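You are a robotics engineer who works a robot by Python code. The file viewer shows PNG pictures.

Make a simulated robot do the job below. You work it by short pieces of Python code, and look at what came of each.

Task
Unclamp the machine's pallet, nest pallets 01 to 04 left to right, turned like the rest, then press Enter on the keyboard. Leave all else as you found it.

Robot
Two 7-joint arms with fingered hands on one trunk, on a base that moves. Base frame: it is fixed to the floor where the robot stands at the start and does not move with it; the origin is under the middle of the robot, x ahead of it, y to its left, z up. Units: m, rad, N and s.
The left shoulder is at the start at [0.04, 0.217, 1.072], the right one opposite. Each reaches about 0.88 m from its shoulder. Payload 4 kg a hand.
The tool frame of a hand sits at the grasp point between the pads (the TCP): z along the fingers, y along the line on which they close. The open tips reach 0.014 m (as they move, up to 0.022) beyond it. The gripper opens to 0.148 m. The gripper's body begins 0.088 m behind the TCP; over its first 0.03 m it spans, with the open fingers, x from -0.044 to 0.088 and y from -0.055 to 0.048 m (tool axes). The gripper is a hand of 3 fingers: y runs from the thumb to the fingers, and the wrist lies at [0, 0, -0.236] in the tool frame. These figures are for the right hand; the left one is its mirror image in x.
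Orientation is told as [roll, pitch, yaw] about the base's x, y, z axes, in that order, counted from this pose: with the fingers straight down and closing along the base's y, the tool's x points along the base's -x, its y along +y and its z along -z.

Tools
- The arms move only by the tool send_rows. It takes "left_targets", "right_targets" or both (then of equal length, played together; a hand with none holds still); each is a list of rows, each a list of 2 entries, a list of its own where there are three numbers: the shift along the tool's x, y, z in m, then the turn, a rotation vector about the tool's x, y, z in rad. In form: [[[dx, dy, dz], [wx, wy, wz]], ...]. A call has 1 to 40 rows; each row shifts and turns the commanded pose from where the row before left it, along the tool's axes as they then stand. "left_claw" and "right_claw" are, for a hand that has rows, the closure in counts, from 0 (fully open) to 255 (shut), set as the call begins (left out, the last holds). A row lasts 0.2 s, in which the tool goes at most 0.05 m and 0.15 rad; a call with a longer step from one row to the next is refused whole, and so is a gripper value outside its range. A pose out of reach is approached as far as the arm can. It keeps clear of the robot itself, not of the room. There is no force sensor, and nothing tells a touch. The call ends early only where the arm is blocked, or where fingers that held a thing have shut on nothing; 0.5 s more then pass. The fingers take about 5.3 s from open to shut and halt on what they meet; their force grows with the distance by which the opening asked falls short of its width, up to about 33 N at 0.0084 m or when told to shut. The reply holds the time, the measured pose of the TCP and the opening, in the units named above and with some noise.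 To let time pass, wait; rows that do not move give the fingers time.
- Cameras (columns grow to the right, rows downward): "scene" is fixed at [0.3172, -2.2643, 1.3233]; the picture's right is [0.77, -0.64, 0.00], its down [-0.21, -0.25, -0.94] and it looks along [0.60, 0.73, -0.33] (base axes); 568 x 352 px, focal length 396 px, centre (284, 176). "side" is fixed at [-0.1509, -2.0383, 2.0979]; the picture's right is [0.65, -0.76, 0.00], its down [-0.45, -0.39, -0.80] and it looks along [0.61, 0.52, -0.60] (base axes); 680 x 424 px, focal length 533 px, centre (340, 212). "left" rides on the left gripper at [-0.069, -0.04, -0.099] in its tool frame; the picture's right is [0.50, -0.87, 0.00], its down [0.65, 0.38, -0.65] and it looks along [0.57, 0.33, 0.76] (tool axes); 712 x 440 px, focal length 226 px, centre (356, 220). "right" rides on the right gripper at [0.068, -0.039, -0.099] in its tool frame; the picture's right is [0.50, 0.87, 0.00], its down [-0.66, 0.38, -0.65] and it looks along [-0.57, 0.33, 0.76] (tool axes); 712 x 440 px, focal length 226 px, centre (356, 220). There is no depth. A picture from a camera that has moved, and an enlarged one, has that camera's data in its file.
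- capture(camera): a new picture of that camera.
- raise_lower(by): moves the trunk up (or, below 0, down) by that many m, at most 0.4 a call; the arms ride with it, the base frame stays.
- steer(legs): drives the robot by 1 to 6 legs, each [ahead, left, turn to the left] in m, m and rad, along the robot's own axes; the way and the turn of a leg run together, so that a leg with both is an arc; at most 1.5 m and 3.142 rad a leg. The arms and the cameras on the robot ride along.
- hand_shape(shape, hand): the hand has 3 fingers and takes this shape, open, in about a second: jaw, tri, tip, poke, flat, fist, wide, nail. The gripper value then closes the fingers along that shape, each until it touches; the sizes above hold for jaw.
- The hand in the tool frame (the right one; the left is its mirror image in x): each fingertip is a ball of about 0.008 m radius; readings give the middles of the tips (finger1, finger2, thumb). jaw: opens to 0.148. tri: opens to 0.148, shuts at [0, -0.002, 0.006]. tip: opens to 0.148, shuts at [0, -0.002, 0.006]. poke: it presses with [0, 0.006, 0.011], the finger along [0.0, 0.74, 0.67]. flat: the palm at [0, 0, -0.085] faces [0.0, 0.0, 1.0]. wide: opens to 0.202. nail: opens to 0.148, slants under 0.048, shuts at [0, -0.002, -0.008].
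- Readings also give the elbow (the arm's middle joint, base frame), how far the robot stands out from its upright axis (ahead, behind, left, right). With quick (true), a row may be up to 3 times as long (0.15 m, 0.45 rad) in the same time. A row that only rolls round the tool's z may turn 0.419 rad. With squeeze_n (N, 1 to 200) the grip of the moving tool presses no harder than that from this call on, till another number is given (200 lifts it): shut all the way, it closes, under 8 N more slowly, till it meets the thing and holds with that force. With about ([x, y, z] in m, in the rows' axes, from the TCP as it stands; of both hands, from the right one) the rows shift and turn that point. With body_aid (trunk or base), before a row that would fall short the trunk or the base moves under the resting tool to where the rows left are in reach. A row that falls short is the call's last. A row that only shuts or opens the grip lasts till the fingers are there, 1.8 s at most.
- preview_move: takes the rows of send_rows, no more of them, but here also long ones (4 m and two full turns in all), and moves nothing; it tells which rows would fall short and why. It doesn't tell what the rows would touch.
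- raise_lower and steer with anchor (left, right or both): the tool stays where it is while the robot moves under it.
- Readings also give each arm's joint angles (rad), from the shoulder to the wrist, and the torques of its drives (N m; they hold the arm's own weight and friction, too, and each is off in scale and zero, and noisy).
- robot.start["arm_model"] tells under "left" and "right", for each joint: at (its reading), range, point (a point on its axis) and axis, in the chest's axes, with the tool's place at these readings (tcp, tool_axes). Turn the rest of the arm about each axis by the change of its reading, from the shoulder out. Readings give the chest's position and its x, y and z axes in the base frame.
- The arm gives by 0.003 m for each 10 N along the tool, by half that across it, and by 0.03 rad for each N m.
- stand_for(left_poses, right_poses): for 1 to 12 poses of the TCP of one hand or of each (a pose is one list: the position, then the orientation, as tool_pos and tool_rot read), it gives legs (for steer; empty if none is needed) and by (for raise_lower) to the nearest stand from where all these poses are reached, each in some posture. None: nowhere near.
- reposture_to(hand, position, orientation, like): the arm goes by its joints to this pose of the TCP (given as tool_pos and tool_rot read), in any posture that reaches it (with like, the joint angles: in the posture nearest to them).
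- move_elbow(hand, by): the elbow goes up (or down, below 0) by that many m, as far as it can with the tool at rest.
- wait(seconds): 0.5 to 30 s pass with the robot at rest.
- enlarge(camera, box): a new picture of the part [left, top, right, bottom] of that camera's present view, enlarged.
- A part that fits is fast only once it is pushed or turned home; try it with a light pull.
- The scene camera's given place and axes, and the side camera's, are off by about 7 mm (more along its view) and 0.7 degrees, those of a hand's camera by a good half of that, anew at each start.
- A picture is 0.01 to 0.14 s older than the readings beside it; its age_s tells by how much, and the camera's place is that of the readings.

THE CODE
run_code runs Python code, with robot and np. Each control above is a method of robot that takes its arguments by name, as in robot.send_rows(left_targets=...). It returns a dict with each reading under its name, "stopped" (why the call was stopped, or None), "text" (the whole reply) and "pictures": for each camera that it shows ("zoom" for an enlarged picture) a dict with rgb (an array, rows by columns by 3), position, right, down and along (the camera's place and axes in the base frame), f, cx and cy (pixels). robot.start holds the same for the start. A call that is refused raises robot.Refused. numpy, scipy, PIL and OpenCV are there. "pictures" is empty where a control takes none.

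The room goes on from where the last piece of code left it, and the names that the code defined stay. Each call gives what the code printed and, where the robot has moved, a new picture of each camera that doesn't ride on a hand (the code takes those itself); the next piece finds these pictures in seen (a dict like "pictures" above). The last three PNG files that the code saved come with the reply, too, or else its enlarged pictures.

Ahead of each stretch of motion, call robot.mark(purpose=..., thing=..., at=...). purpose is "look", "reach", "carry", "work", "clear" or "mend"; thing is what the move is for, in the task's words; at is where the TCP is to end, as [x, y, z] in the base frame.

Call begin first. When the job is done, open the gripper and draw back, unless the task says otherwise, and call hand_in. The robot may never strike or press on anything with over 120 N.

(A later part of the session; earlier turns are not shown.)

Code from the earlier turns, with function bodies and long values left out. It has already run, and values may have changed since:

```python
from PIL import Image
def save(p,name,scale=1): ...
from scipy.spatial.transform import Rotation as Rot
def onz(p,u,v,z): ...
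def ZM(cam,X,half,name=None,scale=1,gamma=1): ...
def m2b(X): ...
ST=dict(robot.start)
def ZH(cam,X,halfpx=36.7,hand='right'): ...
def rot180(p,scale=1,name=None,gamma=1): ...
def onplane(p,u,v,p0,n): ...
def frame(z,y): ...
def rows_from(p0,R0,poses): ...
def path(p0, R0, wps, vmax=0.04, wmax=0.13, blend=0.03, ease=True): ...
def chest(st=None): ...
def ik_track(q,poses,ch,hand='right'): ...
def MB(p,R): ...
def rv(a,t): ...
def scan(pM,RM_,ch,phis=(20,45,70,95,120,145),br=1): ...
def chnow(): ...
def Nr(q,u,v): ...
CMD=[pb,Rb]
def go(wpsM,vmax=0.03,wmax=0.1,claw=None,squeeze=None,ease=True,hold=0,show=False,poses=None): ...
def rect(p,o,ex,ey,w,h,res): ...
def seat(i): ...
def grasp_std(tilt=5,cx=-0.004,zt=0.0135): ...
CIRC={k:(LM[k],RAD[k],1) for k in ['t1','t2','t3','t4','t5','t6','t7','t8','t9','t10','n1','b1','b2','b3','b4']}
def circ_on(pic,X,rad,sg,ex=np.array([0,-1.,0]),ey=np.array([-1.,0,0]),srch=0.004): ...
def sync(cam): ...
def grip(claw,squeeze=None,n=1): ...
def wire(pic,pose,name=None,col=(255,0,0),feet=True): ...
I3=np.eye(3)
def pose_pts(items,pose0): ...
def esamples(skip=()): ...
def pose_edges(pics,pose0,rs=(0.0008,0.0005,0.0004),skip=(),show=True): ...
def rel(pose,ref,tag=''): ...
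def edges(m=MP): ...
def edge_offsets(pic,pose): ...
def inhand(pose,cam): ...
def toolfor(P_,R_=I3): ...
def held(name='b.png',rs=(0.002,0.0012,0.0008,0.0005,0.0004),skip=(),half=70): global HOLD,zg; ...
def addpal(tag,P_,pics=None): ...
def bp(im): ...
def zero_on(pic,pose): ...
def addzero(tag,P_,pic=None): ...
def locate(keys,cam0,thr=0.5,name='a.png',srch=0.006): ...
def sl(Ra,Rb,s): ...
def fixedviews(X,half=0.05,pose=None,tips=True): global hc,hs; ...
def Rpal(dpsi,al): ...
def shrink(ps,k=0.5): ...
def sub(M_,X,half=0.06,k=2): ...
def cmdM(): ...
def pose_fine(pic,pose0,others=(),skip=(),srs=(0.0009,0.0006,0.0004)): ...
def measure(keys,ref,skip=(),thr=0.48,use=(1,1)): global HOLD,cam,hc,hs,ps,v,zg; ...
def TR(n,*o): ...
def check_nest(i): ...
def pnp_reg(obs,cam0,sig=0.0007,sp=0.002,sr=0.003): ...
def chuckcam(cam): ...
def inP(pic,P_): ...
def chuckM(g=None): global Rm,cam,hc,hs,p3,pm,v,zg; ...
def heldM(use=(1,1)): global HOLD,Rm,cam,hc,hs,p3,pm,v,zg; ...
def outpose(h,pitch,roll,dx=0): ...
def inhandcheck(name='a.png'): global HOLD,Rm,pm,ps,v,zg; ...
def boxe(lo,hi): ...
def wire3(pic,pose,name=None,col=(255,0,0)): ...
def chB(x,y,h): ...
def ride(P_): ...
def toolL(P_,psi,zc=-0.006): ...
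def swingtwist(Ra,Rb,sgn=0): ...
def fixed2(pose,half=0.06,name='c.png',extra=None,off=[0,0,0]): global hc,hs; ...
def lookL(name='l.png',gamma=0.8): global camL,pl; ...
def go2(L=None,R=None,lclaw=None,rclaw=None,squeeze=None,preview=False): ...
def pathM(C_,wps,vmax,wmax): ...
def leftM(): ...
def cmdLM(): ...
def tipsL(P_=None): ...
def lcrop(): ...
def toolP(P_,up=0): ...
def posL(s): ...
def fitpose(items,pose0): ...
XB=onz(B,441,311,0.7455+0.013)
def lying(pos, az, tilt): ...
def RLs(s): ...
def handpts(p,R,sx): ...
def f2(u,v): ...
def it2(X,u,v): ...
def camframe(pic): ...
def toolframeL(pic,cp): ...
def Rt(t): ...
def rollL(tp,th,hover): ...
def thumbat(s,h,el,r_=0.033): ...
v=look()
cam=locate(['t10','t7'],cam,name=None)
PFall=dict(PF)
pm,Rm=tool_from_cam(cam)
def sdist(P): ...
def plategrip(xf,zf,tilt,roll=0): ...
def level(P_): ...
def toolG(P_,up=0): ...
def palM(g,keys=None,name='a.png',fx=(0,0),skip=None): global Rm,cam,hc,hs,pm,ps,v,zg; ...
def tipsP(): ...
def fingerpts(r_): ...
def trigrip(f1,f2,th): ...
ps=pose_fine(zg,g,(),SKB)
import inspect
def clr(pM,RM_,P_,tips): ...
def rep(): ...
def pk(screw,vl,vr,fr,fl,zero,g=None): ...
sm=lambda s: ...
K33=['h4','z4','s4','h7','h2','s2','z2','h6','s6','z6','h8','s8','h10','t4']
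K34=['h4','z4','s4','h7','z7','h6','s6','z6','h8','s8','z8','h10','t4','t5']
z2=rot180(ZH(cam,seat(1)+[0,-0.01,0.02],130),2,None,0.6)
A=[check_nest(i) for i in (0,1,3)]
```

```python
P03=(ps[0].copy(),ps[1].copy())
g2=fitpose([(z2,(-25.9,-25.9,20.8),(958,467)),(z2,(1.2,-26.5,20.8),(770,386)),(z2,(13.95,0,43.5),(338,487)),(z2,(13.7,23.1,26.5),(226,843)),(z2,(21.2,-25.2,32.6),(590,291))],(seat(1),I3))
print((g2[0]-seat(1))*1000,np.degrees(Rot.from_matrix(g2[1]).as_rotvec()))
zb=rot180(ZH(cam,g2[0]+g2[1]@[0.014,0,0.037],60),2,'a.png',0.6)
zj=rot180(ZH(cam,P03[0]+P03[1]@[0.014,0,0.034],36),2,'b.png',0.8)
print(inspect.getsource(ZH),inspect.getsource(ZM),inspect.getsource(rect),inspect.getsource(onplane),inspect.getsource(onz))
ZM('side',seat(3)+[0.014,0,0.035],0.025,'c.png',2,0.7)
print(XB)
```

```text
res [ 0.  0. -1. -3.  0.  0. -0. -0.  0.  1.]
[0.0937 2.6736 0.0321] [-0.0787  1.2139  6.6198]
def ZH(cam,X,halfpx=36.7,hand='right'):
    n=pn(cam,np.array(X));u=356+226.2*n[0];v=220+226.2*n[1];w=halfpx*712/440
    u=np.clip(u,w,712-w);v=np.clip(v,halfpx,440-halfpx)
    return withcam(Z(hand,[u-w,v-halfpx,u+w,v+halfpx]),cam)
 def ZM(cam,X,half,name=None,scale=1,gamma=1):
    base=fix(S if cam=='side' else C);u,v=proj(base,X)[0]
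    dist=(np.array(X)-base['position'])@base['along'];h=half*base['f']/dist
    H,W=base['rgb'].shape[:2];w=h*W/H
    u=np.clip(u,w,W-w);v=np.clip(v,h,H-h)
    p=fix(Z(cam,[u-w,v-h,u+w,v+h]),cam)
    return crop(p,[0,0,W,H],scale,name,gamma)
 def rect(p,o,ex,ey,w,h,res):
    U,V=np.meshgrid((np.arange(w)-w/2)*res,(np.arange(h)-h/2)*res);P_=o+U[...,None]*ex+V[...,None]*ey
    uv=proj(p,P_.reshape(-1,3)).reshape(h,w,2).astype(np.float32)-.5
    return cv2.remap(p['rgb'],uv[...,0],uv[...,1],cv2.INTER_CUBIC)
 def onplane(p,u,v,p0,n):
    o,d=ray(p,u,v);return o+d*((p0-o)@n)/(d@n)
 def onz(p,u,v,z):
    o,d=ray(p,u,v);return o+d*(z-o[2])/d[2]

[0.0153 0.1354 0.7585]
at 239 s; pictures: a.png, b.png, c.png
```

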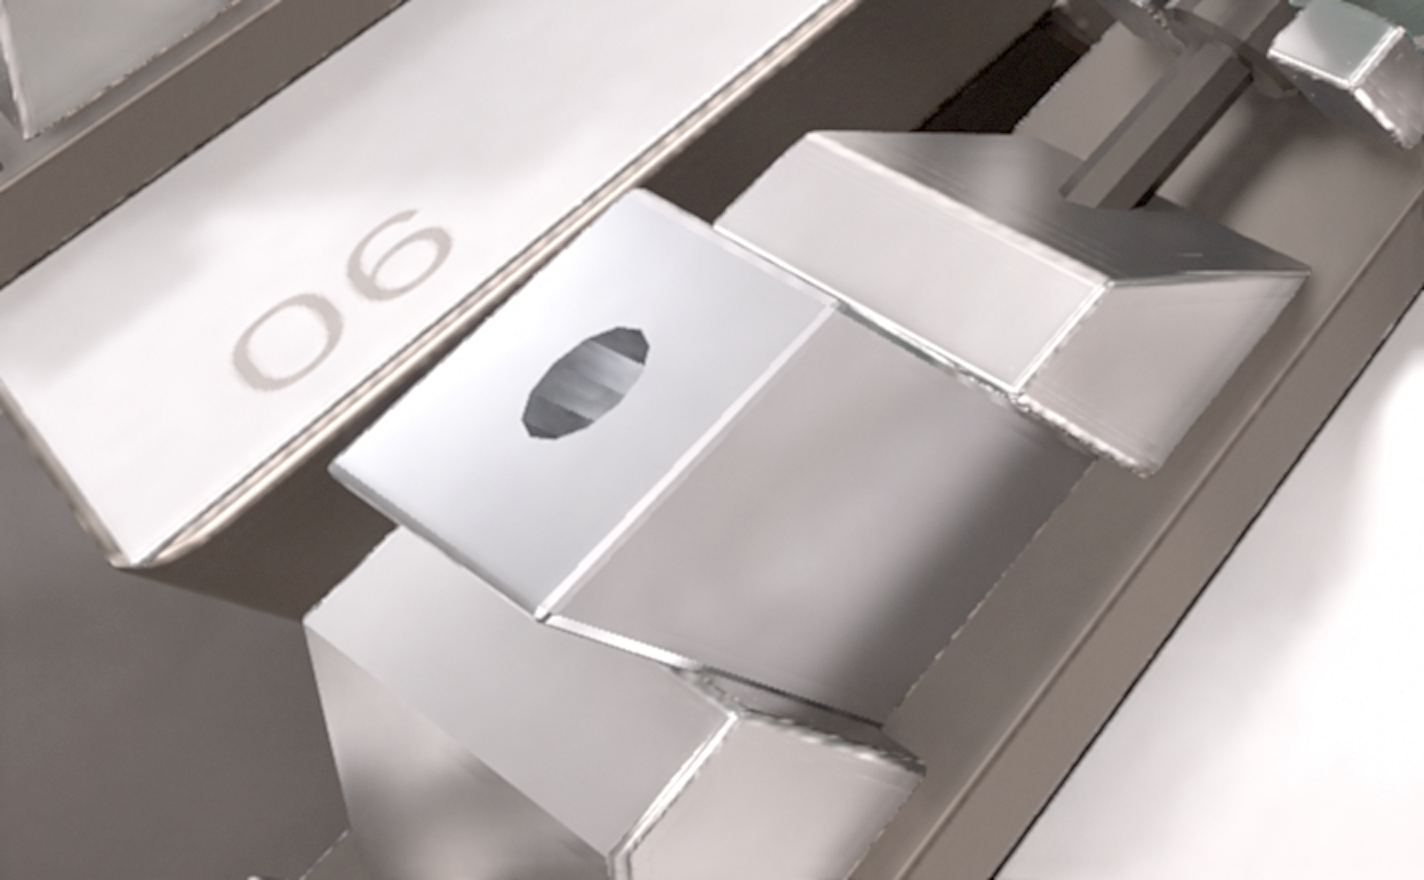

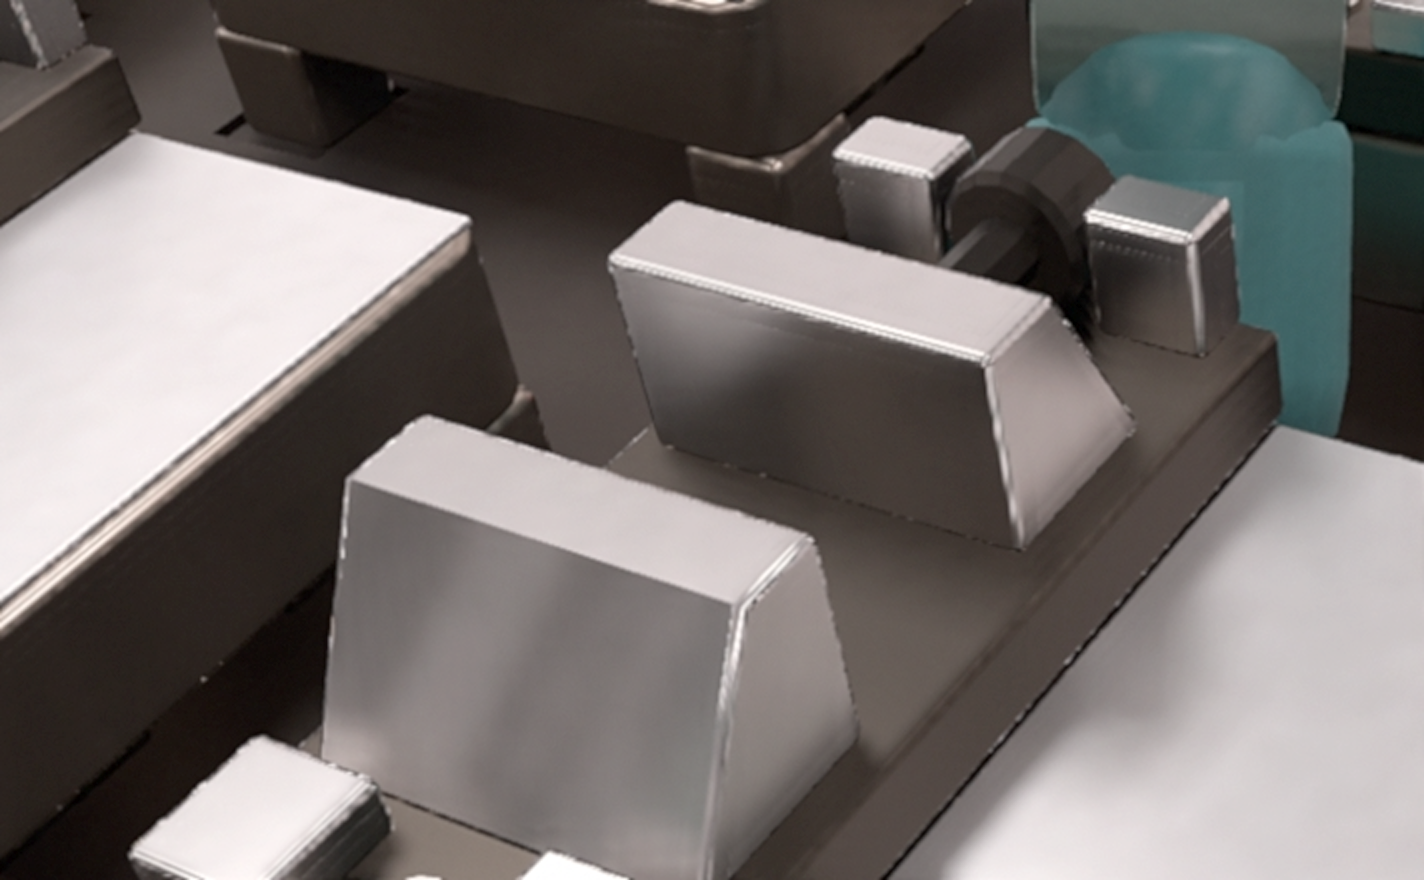

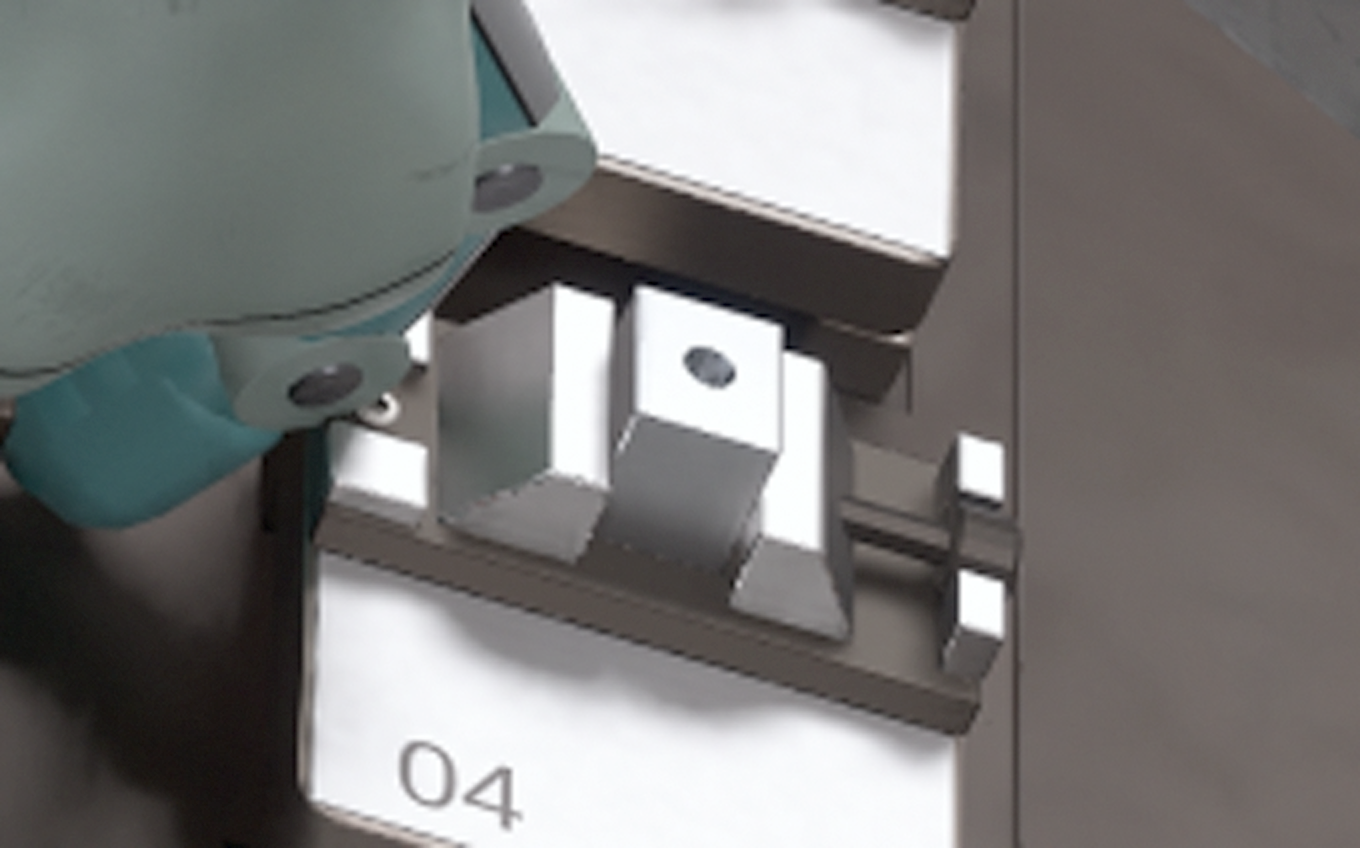

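```python
def inP(pic,uv,z,P_): return ((onplane(pic,*uv,P_[0]+P_[1]@[0,0,z/1000],P_[1][:,2])-P_[0])@P_[1]*1000).round(2)
print('left jaw',[inP(zj,u,37.2,P03) for u in [(426,415),(810,536),(350,478),(735,606)]])
print('right jaw',[inP(zj,u,37.0,P03) for u in [(611,268),(986,367)]],[inP(zj,u,26.3,P03) for u in [(662,446),(1022,550),(858,735)]])
print('block',[inP(zb,u,43.3,g2) for u in [(636,187),(839,305),(543,621),(329,467)]])
palM((seat(2),I3),keys=K34);sync(cam)
p_,R_=cmdM()
robot.mark(purpose='clear',thing='pallet 03',at=m2b(p_+[0,0,0.05]).tolist())
go([(p_+[-0.0005,-0.0002,0.02],R_,0.006),(p_+[-0.003,0,0.05],R_,0.015)])
palM((seat(2),I3),keys=K34,name='a.png');rep();save(v,'b.png')
print((ps[0]-seat(2))*1000,np.degrees(Rot.from_matrix(ps[1]).as_rotvec()))
A1=ZM('side',(seat(0)+seat(1))/2+[0,0,0.02],0.06,None,2,0.6)
w_=wire3(wire3(A1,(seat(0),I3)),(seat(1),I3),'c.png')
```

```text
left jaw [array([23.26,  6.9 , 37.2 ]), array([ 3.2 ,  6.84, 37.2 ]), array([23.27, 11.67, 37.2 ]), array([ 3.37, 11.63, 37.2 ])]
right jaw [array([23.13, -5.56, 37.  ]), array([ 3.15, -5.92, 37.  ])] [array([23.81, -6.47, 26.3 ]), array([ 3.51, -6.93, 26.3 ]), array([ 3.24,  6.57, 26.3 ])]
block [array([21. , -6. , 43.3]), array([ 6.9 , -5.84, 43.3 ]), array([ 6.65,  5.9 , 43.3 ]), array([21.07,  5.97, 43.3 ])]
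nom-cmd mm [1.1 0.7 1.5] [-0.0038  0.0057 -0.0048]
{'h4': [-0.06, -0.01], 'z4': [-0.01, -0.07], 'z7': [0.05, 0.03], 'h6': [-0.01, -0.0], 'z6': [-0.02, 0.04], 'h8': [-0.01, -0.03], 'z8': [0.03, 0.08], 'h10': [0.01, -0.04]}
tool true-cmd mm [ 0.54  0.05 -0.01] [-0.0034  0.0048 -0.0059]
fine [('zero', [0.0, 0.0]), ('screw', [0.04, 0.08])]
rows 8 t 240.5 stopped None err mm [ 0.8 -0.6 -0.7] rot [-0.0001  0.0049 -0.0005] q [1.735, 0.908, -1.765, 1.731, 2.084, -1.7, 1.347] gap 0.0664 tips [[0.035, 0.0212, 0.0065], [-0.0364, 0.0204, 0.0047], [0.0003, -0.0409, 0.0062]] tq [15.57, -0.77, 6.03, -1.05, 0.05, -0.04, 0.0]
nom-cmd mm [ 1.   1.5 -0.4] [0.001  0.0016 0.0016]
{'h4': [-0.02, -0.08], 'z4': [-0.0, -0.07], 's4': [-0.15, 0.05], 'h7': [0.09, -0.1], 'h6': [-0.05, -0.02], 's6': [0.13, 0.12], 'z6': [-0.06, 0.03], 'h8': [0.03, -0.04], 's8': [-0.03, 0.2], 'z8': [0.06, 0.06], 'h10': [-0.03, -0.09], 't5': [0.02, -0.02]}
tool true-cmd mm [0.04 1.03 0.08] [0.0005 0.001  0.0021]
fine [('zero', [-0.01, -0.0]), ('screw', [0.0, 0.1])]
[ 0.0064 -0.1653  0.7776] [[7.8, 36.6, 64.0], [7.1, -34.7, 66.6], [-53.8, 1.6, 58.2]]
tool in pallet [-13.8   1.6  68.7] [-0.7 -6.   0.3]
spigot low 0.7518 feet [np.float64(0.778), np.float64(0.7777), np.float64(0.7774), np.float64(0.7772)]
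[ 0.4394 -0.3154 -0.4122] [ 0.2918 -0.6104 -0.579 ]
at 241 s; pictures: scene, side, a.png, b.png, c.png
```

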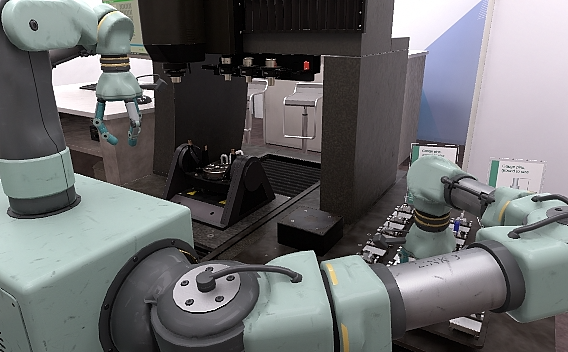

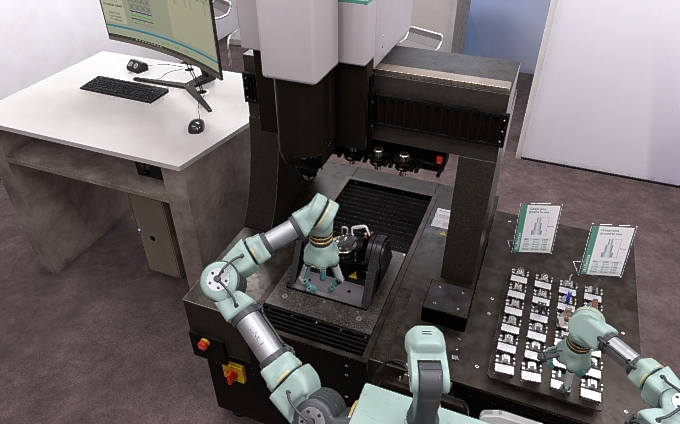

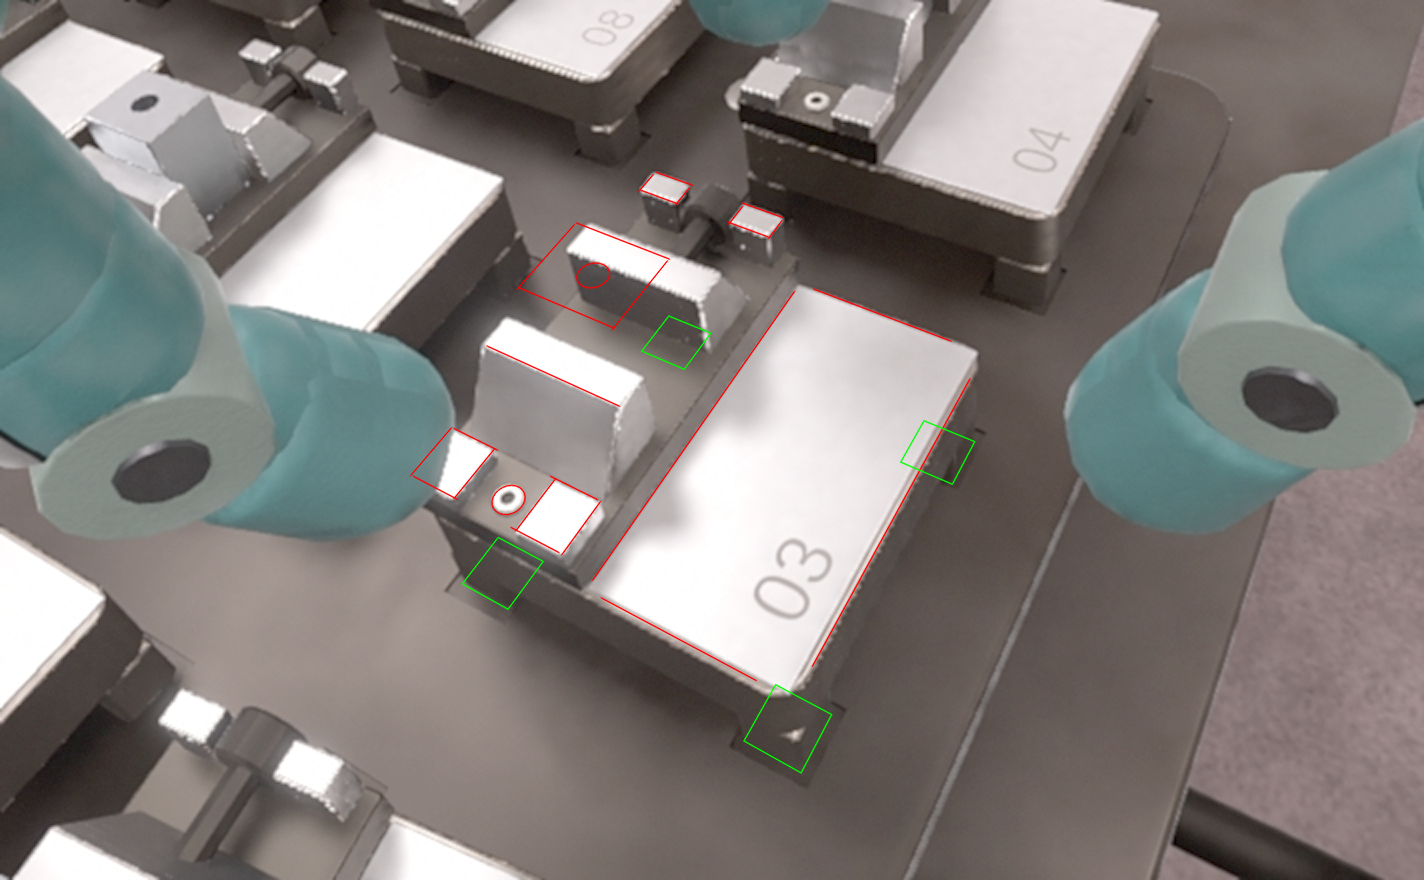

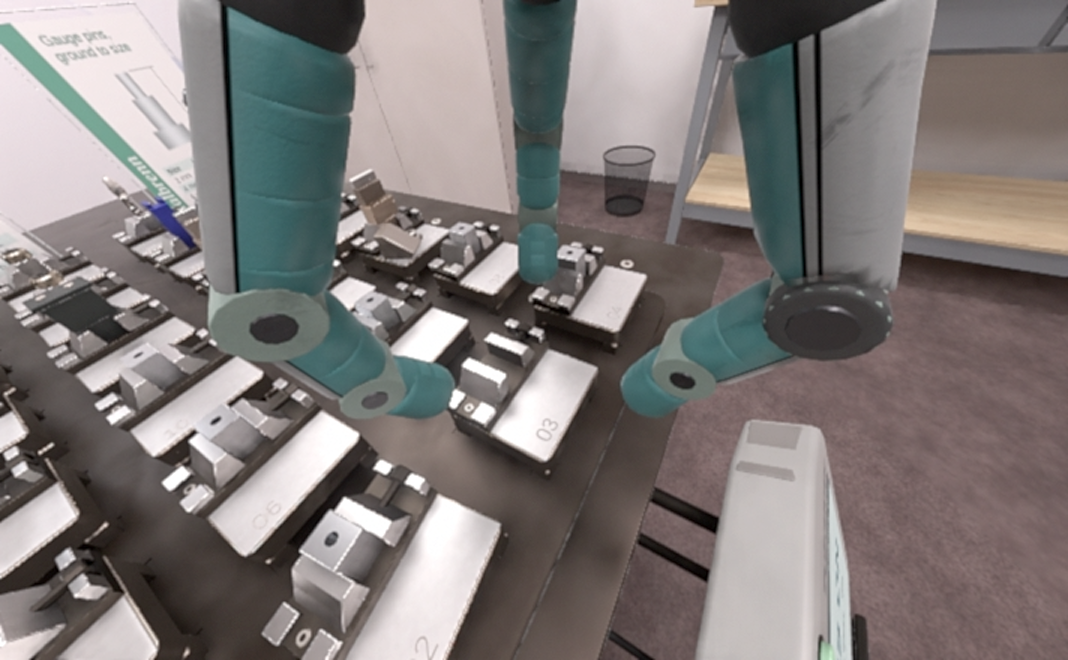

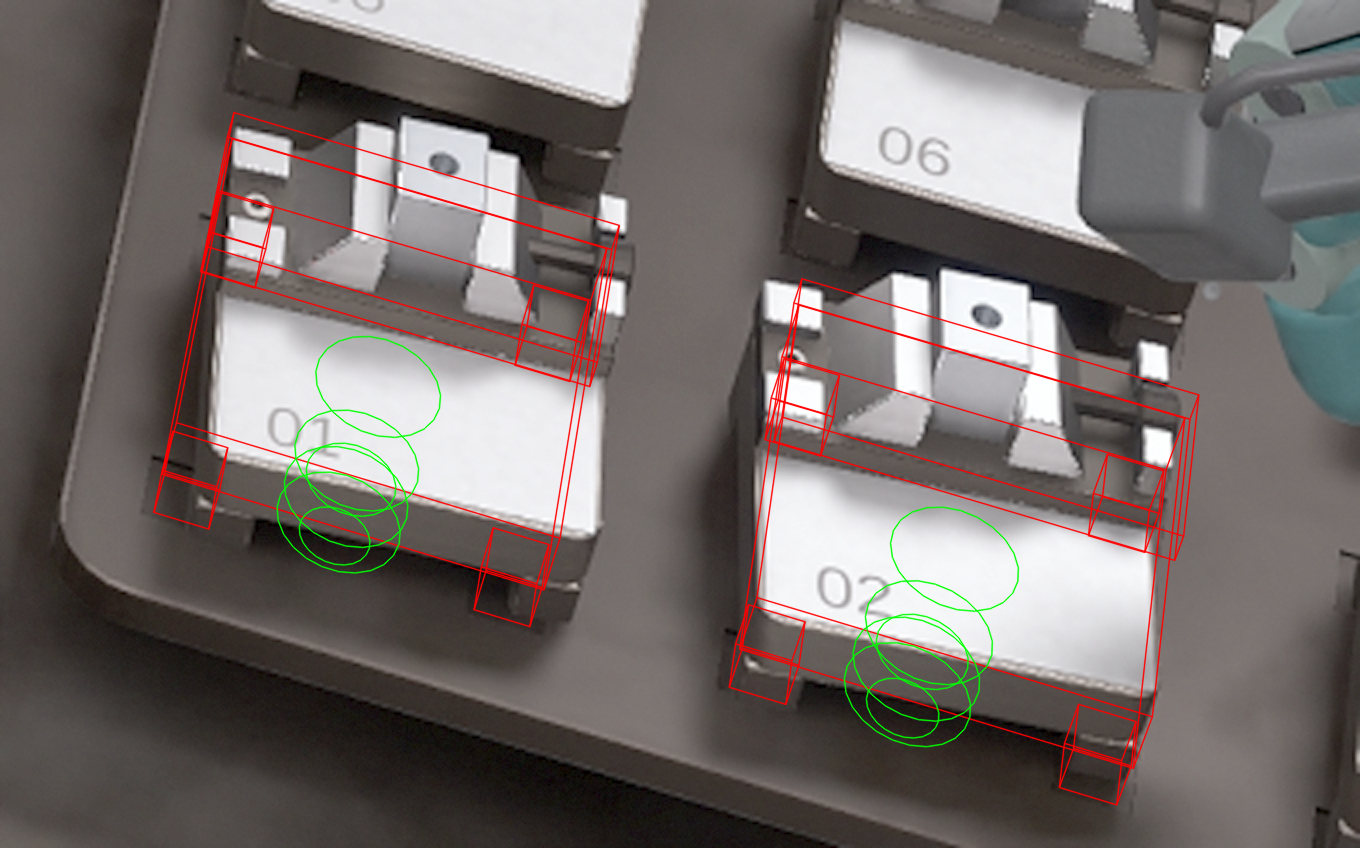

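```python
P03=(ps[0].copy(),ps[1].copy())
for nm,uv in dict(PIP=(826,327),PIPedge=(890,322),DIP=(682,380),DIPedge=(716,383),tipedge=(622,390)).items():
    X=onplane(v,*uv,pm+Rm@[0.009,0,0],Rm[:,0]);print(nm,((X-pm)@Rm*1000).round(1))
pl=robot.capture(camera='left')['pictures']['left'];Image.fromarray(pl['rgb']).resize((1424,880),Image.BICUBIC).save('a.png')
bs=ZM('side',XB-[0,0,0.006],0.03,'b.png',2,0.7)
print({k:np.round(CIRC[k][0],4).tolist() for k in CIRC if k[0] in 'tbn'})
```

```text
PIP [  9.  -61.6 -44.8]
PIPedge [  9.  -68.  -49.7]
DIP [  9.  -45.9 -14.5]
DIPedge [  9.  -52.8 -18.6]
tipedge [  9.  -32.6   1.8]
{'t1': [0.0147, 0.0669, 0.7457], 't2': [0.2465, 0.067, 0.7457], 't3': [0.3188, 0.067, 0.7457], 't4': [0.3188, -0.3515, 0.7457], 't5': [0.2465, -0.3515, 0.7457], 't6': [0.101, 0.1372, 0.7457], 't7': [0.0558, 0.1372, 0.7457], 't8': [0.0147, -0.3516, 0.7457], 't9': [0.0607, 0.2627, 0.7457], 't10': [0.1059, 0.2626, 0.7457], 'n1': [0.0458, -0.2447, 0.779], 'b1': [0.2405, 0.2406, 0.8126], 'b2': [0.2404, 0.1623, 0.8126], 'b3': [0.1622, 0.2406, 0.8126], 'b4': [0.1622, 0.1622, 0.8126]}
at 241 s; pictures: a.png, b.png
```

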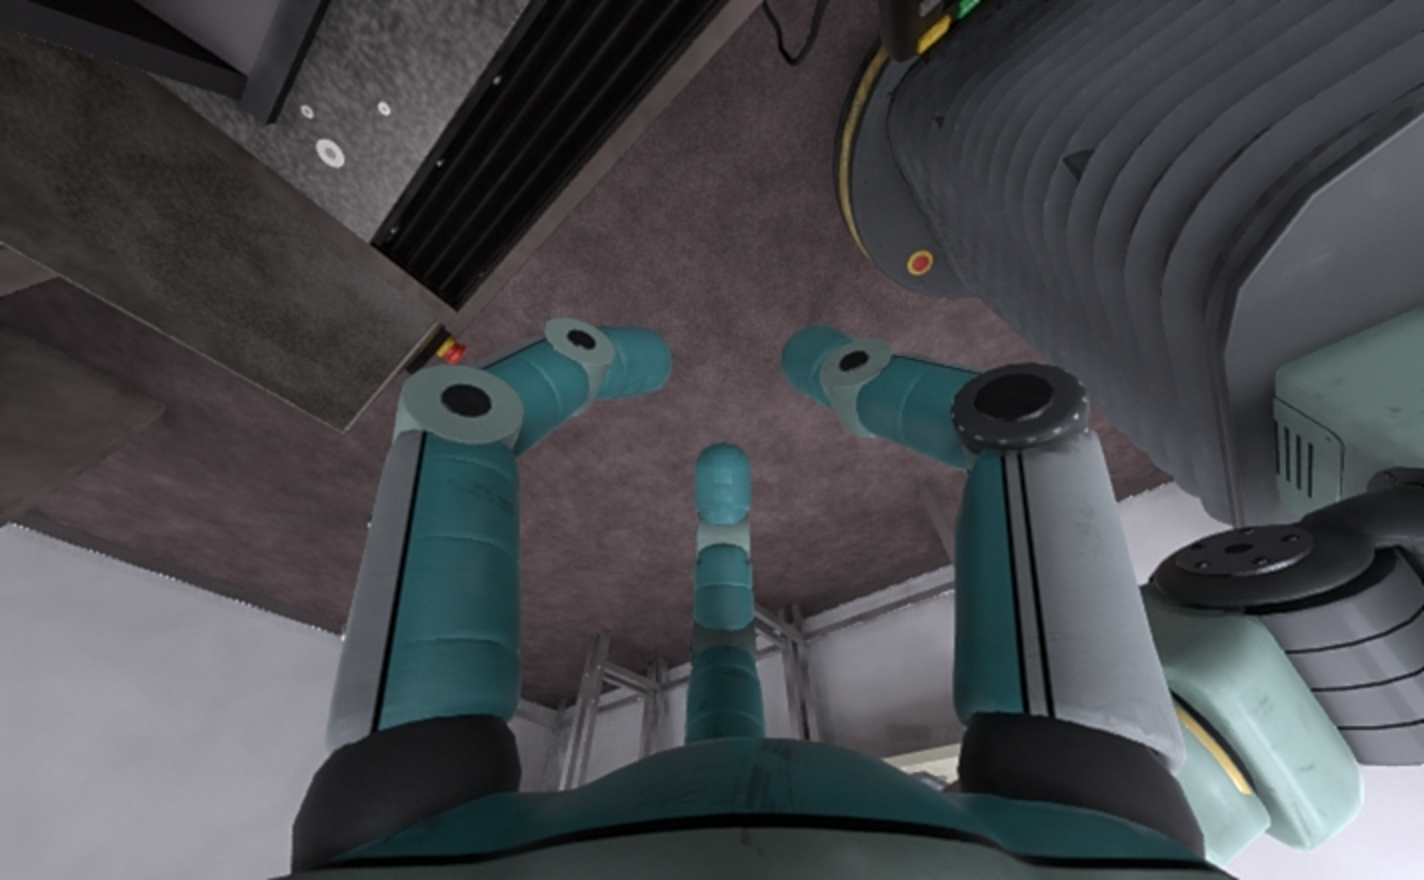

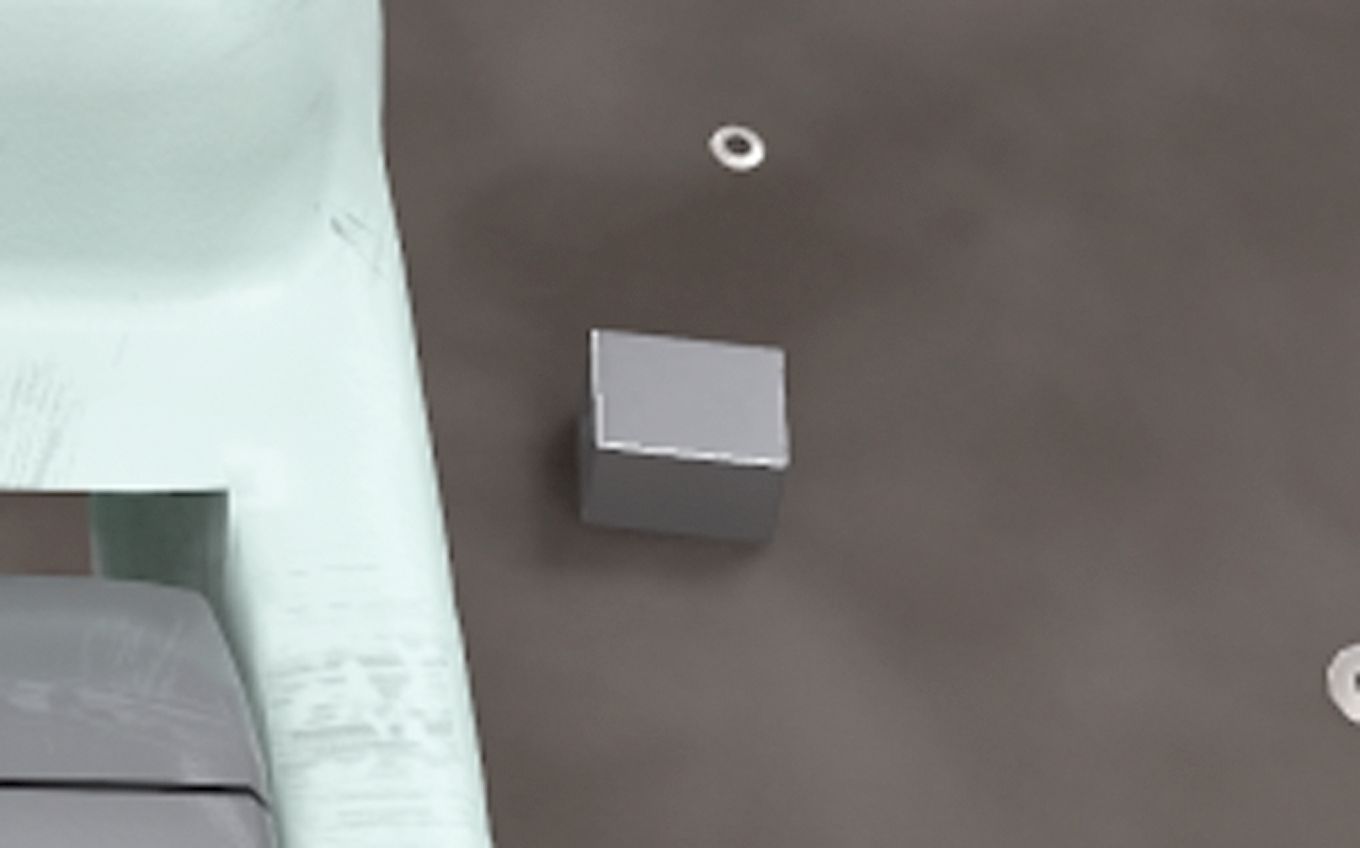

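```python
cs=np.array([onz(bs,*u,0.7577) for u in [(592,328),(785,349),(788,467),(599,447)]]);print(cs.round(4),np.linalg.norm(cs-np.roll(cs,1,0),axis=1))
Ld=(cs[0]+cs[3]-cs[1]-cs[2]);Ld/=np.linalg.norm(Ld);print('L az',np.degrees(np.arctan2(Ld[1],Ld[0])))
# block frame: z along L (hole end), x along the 14.1 side, origin at centre
BL=(cs.mean(0)-[0,0,0.006],np.stack([np.cross([0,0,-1.],Ld),[0,0,-1.],Ld],1));print(BL)
BH=np.array([7.05,6,8.6])/1000
def pickpose(BL_,up=0):
    L_=BL_[1][:,2].copy();L_[2]=0;L_/=np.linalg.norm(L_)
    return BL_[0]+L_*0.0126+[0,0,0.0093+up],frame([0,0,-1],-L_)
wps=[(np.array([0.0,-0.05,0.865]),sl(Rm,pickpose(BL)[1],0.35)),(np.array([0.008,0.085,0.855]),sl(Rm,pickpose(BL)[1],0.8)),pickpose(BL,0.025)]
sync(cam)
pp=path(CMD[0],CMD[1],[MB(*w) for w in wps],0.035,0.12)
o=ik_track(ST['right_joint angles'],pp+[MB(*pickpose(BL))],chest());print(len(pp),o[-2],o[-1])
scan(*pickpose(BL),chnow(),br=-1)
print(robot.preview_move(right_targets=rows_from(CMD[0],CMD[1],pp+[MB(*pickpose(BL))]))['text'][:300])
for az,xy in ((100,(0.03,0.29)),(70,(0.05,0.28)),(55,(0.06,0.27))):
    R_=rv([0,0,1],np.radians(az-90))@rv([1,0,0],np.radians(66))@frame([0,0,-1],[0,-1,0]);p_=np.r_[xy,0.7457+0.0154]-R_@[0,0.0085,0.006]
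    print(az,'wrist',(p_-0.236*R_[:,2]).round(3));scan(p_,R_,chnow(),phis=(45,70,95,120),br=-1)
ZM('side',[-0.05,0.15,0.78],0.2,'a.png',2,0.7);ZM('scene',[-0.05,0.15,0.78],0.2,'b.png',2.4,0.7)
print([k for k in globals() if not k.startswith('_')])
```

```text
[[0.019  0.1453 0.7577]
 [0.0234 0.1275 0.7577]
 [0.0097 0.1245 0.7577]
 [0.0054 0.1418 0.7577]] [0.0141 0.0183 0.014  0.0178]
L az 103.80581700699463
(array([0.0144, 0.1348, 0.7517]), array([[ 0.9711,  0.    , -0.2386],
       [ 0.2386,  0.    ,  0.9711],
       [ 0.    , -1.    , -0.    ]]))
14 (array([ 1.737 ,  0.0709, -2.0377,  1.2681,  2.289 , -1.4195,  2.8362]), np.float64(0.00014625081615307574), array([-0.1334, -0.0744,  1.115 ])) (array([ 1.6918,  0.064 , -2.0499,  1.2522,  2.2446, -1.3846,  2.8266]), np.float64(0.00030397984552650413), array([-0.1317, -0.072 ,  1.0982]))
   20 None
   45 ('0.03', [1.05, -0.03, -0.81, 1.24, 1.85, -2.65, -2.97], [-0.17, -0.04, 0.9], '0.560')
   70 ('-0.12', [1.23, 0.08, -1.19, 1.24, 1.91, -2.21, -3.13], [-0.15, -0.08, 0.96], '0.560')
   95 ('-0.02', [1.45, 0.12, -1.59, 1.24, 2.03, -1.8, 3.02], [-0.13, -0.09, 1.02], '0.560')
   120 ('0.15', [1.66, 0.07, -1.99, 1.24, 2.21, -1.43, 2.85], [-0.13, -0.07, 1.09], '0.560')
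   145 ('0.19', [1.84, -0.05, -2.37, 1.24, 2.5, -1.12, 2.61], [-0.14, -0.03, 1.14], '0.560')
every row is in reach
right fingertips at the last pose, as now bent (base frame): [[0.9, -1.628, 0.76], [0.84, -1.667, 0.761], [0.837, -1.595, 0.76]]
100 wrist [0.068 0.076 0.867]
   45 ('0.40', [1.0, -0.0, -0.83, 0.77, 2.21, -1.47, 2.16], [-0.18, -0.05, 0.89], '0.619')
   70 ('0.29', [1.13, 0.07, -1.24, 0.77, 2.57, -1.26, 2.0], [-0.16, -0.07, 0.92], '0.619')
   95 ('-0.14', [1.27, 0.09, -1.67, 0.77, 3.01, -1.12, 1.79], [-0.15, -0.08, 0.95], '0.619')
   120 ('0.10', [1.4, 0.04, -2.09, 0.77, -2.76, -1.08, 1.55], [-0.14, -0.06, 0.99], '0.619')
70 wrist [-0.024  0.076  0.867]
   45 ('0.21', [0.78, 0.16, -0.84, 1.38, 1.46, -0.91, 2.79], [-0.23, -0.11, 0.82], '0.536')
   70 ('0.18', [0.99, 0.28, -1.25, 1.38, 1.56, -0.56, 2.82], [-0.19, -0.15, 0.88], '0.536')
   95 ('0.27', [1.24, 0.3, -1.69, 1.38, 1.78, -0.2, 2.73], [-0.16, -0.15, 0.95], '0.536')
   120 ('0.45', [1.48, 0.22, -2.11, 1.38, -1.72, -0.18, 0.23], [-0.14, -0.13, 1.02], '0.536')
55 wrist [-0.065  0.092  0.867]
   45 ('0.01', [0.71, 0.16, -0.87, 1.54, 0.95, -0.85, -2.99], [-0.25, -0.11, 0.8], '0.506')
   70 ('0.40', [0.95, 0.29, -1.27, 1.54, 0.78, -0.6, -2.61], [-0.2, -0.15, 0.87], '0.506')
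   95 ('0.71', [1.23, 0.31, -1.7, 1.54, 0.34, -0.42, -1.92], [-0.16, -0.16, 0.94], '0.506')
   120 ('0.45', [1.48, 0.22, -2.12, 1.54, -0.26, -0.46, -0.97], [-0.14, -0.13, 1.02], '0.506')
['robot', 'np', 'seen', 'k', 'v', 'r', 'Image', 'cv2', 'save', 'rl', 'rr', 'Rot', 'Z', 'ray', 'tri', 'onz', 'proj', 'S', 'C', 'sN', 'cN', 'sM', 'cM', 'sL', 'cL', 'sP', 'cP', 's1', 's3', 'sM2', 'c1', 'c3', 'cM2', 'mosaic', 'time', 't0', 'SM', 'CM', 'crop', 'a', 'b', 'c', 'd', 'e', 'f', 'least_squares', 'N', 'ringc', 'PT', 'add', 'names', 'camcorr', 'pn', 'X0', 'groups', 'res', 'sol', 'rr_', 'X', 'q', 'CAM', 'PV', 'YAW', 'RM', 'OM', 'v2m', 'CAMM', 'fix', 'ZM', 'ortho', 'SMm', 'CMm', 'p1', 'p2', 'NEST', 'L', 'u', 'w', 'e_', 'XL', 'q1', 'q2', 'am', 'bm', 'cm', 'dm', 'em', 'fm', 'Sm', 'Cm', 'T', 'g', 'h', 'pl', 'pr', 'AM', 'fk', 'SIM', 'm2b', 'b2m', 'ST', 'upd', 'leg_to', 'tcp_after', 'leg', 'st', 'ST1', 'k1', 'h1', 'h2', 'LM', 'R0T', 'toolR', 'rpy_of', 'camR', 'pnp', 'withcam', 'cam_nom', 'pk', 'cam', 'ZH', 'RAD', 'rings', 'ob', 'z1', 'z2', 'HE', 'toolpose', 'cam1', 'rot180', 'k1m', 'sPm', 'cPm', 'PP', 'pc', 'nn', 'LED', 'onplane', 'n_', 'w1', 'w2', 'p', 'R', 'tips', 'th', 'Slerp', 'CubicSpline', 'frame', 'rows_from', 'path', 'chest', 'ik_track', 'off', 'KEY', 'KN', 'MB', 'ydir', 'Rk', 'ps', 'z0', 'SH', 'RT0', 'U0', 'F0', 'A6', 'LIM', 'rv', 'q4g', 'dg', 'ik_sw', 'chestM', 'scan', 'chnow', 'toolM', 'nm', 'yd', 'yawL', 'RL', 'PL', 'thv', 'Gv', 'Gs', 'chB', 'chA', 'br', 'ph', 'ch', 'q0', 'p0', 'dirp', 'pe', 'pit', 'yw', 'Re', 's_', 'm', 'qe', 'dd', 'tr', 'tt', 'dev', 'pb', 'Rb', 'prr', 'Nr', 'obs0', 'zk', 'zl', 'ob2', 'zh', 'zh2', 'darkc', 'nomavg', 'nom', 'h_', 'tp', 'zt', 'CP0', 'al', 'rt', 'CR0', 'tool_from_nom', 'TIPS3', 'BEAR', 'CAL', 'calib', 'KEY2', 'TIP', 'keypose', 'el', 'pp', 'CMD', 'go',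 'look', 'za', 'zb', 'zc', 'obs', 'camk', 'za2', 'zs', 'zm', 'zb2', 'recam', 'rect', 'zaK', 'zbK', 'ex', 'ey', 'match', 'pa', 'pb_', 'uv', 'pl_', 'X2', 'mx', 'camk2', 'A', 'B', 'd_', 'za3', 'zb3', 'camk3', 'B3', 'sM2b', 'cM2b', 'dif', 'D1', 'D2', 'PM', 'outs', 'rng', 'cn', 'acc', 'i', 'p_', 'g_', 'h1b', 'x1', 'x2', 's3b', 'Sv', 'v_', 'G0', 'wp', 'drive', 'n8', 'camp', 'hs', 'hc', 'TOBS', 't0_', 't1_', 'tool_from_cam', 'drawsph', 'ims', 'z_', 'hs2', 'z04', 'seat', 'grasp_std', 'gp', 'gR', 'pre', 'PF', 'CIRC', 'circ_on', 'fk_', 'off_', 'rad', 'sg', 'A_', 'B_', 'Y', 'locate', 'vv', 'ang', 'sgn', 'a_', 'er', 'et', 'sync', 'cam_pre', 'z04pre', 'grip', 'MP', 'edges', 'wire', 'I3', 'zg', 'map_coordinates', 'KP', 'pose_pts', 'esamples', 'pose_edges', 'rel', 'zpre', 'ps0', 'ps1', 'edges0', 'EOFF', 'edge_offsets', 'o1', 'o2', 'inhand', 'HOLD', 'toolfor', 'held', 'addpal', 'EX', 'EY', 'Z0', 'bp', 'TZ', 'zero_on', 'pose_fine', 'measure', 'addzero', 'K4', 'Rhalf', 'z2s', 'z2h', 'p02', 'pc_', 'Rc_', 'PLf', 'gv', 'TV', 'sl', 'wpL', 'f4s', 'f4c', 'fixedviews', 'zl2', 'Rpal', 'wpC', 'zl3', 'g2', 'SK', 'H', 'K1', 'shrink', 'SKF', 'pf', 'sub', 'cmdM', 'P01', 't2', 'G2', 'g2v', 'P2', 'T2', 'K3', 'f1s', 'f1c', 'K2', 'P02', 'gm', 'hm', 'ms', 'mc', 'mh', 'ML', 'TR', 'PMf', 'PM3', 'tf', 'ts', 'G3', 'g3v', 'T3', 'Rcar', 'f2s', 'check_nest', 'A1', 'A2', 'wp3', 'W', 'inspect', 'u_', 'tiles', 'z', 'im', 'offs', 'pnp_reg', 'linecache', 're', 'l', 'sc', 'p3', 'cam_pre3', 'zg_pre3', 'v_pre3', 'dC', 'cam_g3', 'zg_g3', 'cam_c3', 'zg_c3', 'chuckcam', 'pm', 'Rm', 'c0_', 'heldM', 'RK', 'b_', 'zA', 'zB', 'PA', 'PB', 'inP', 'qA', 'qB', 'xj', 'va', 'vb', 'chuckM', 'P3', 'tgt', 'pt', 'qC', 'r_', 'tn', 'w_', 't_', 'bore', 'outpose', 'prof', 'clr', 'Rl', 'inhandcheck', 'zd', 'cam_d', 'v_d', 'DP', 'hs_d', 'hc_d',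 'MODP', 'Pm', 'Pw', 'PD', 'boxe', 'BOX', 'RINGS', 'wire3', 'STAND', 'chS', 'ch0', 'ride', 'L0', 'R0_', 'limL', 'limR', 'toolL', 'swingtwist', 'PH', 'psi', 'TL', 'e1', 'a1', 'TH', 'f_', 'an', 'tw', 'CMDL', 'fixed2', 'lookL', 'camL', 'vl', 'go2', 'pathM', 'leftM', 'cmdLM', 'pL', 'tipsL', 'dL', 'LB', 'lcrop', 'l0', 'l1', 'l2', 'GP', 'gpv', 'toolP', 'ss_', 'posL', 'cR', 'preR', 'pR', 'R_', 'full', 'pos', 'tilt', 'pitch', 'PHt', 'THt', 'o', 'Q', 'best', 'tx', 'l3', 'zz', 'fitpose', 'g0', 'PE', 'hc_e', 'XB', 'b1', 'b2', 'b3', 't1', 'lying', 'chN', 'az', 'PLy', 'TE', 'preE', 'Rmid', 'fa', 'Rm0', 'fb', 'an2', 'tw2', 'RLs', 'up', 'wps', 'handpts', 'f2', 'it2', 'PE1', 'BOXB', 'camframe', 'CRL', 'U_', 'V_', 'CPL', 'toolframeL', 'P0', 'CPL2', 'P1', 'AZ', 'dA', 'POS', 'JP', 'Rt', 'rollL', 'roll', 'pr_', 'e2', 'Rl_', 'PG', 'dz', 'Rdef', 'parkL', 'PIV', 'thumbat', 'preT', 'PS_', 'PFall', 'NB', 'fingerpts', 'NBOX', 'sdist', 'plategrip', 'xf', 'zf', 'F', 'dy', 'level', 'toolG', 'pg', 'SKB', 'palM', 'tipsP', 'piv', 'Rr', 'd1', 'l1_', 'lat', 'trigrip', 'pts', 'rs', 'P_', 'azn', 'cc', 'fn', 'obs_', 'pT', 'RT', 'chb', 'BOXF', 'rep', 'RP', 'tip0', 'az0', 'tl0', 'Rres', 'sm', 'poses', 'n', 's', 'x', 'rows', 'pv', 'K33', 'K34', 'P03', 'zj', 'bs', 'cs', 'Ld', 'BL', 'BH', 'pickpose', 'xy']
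at 241 s; pictures: scene, side, a.png, b.png
```

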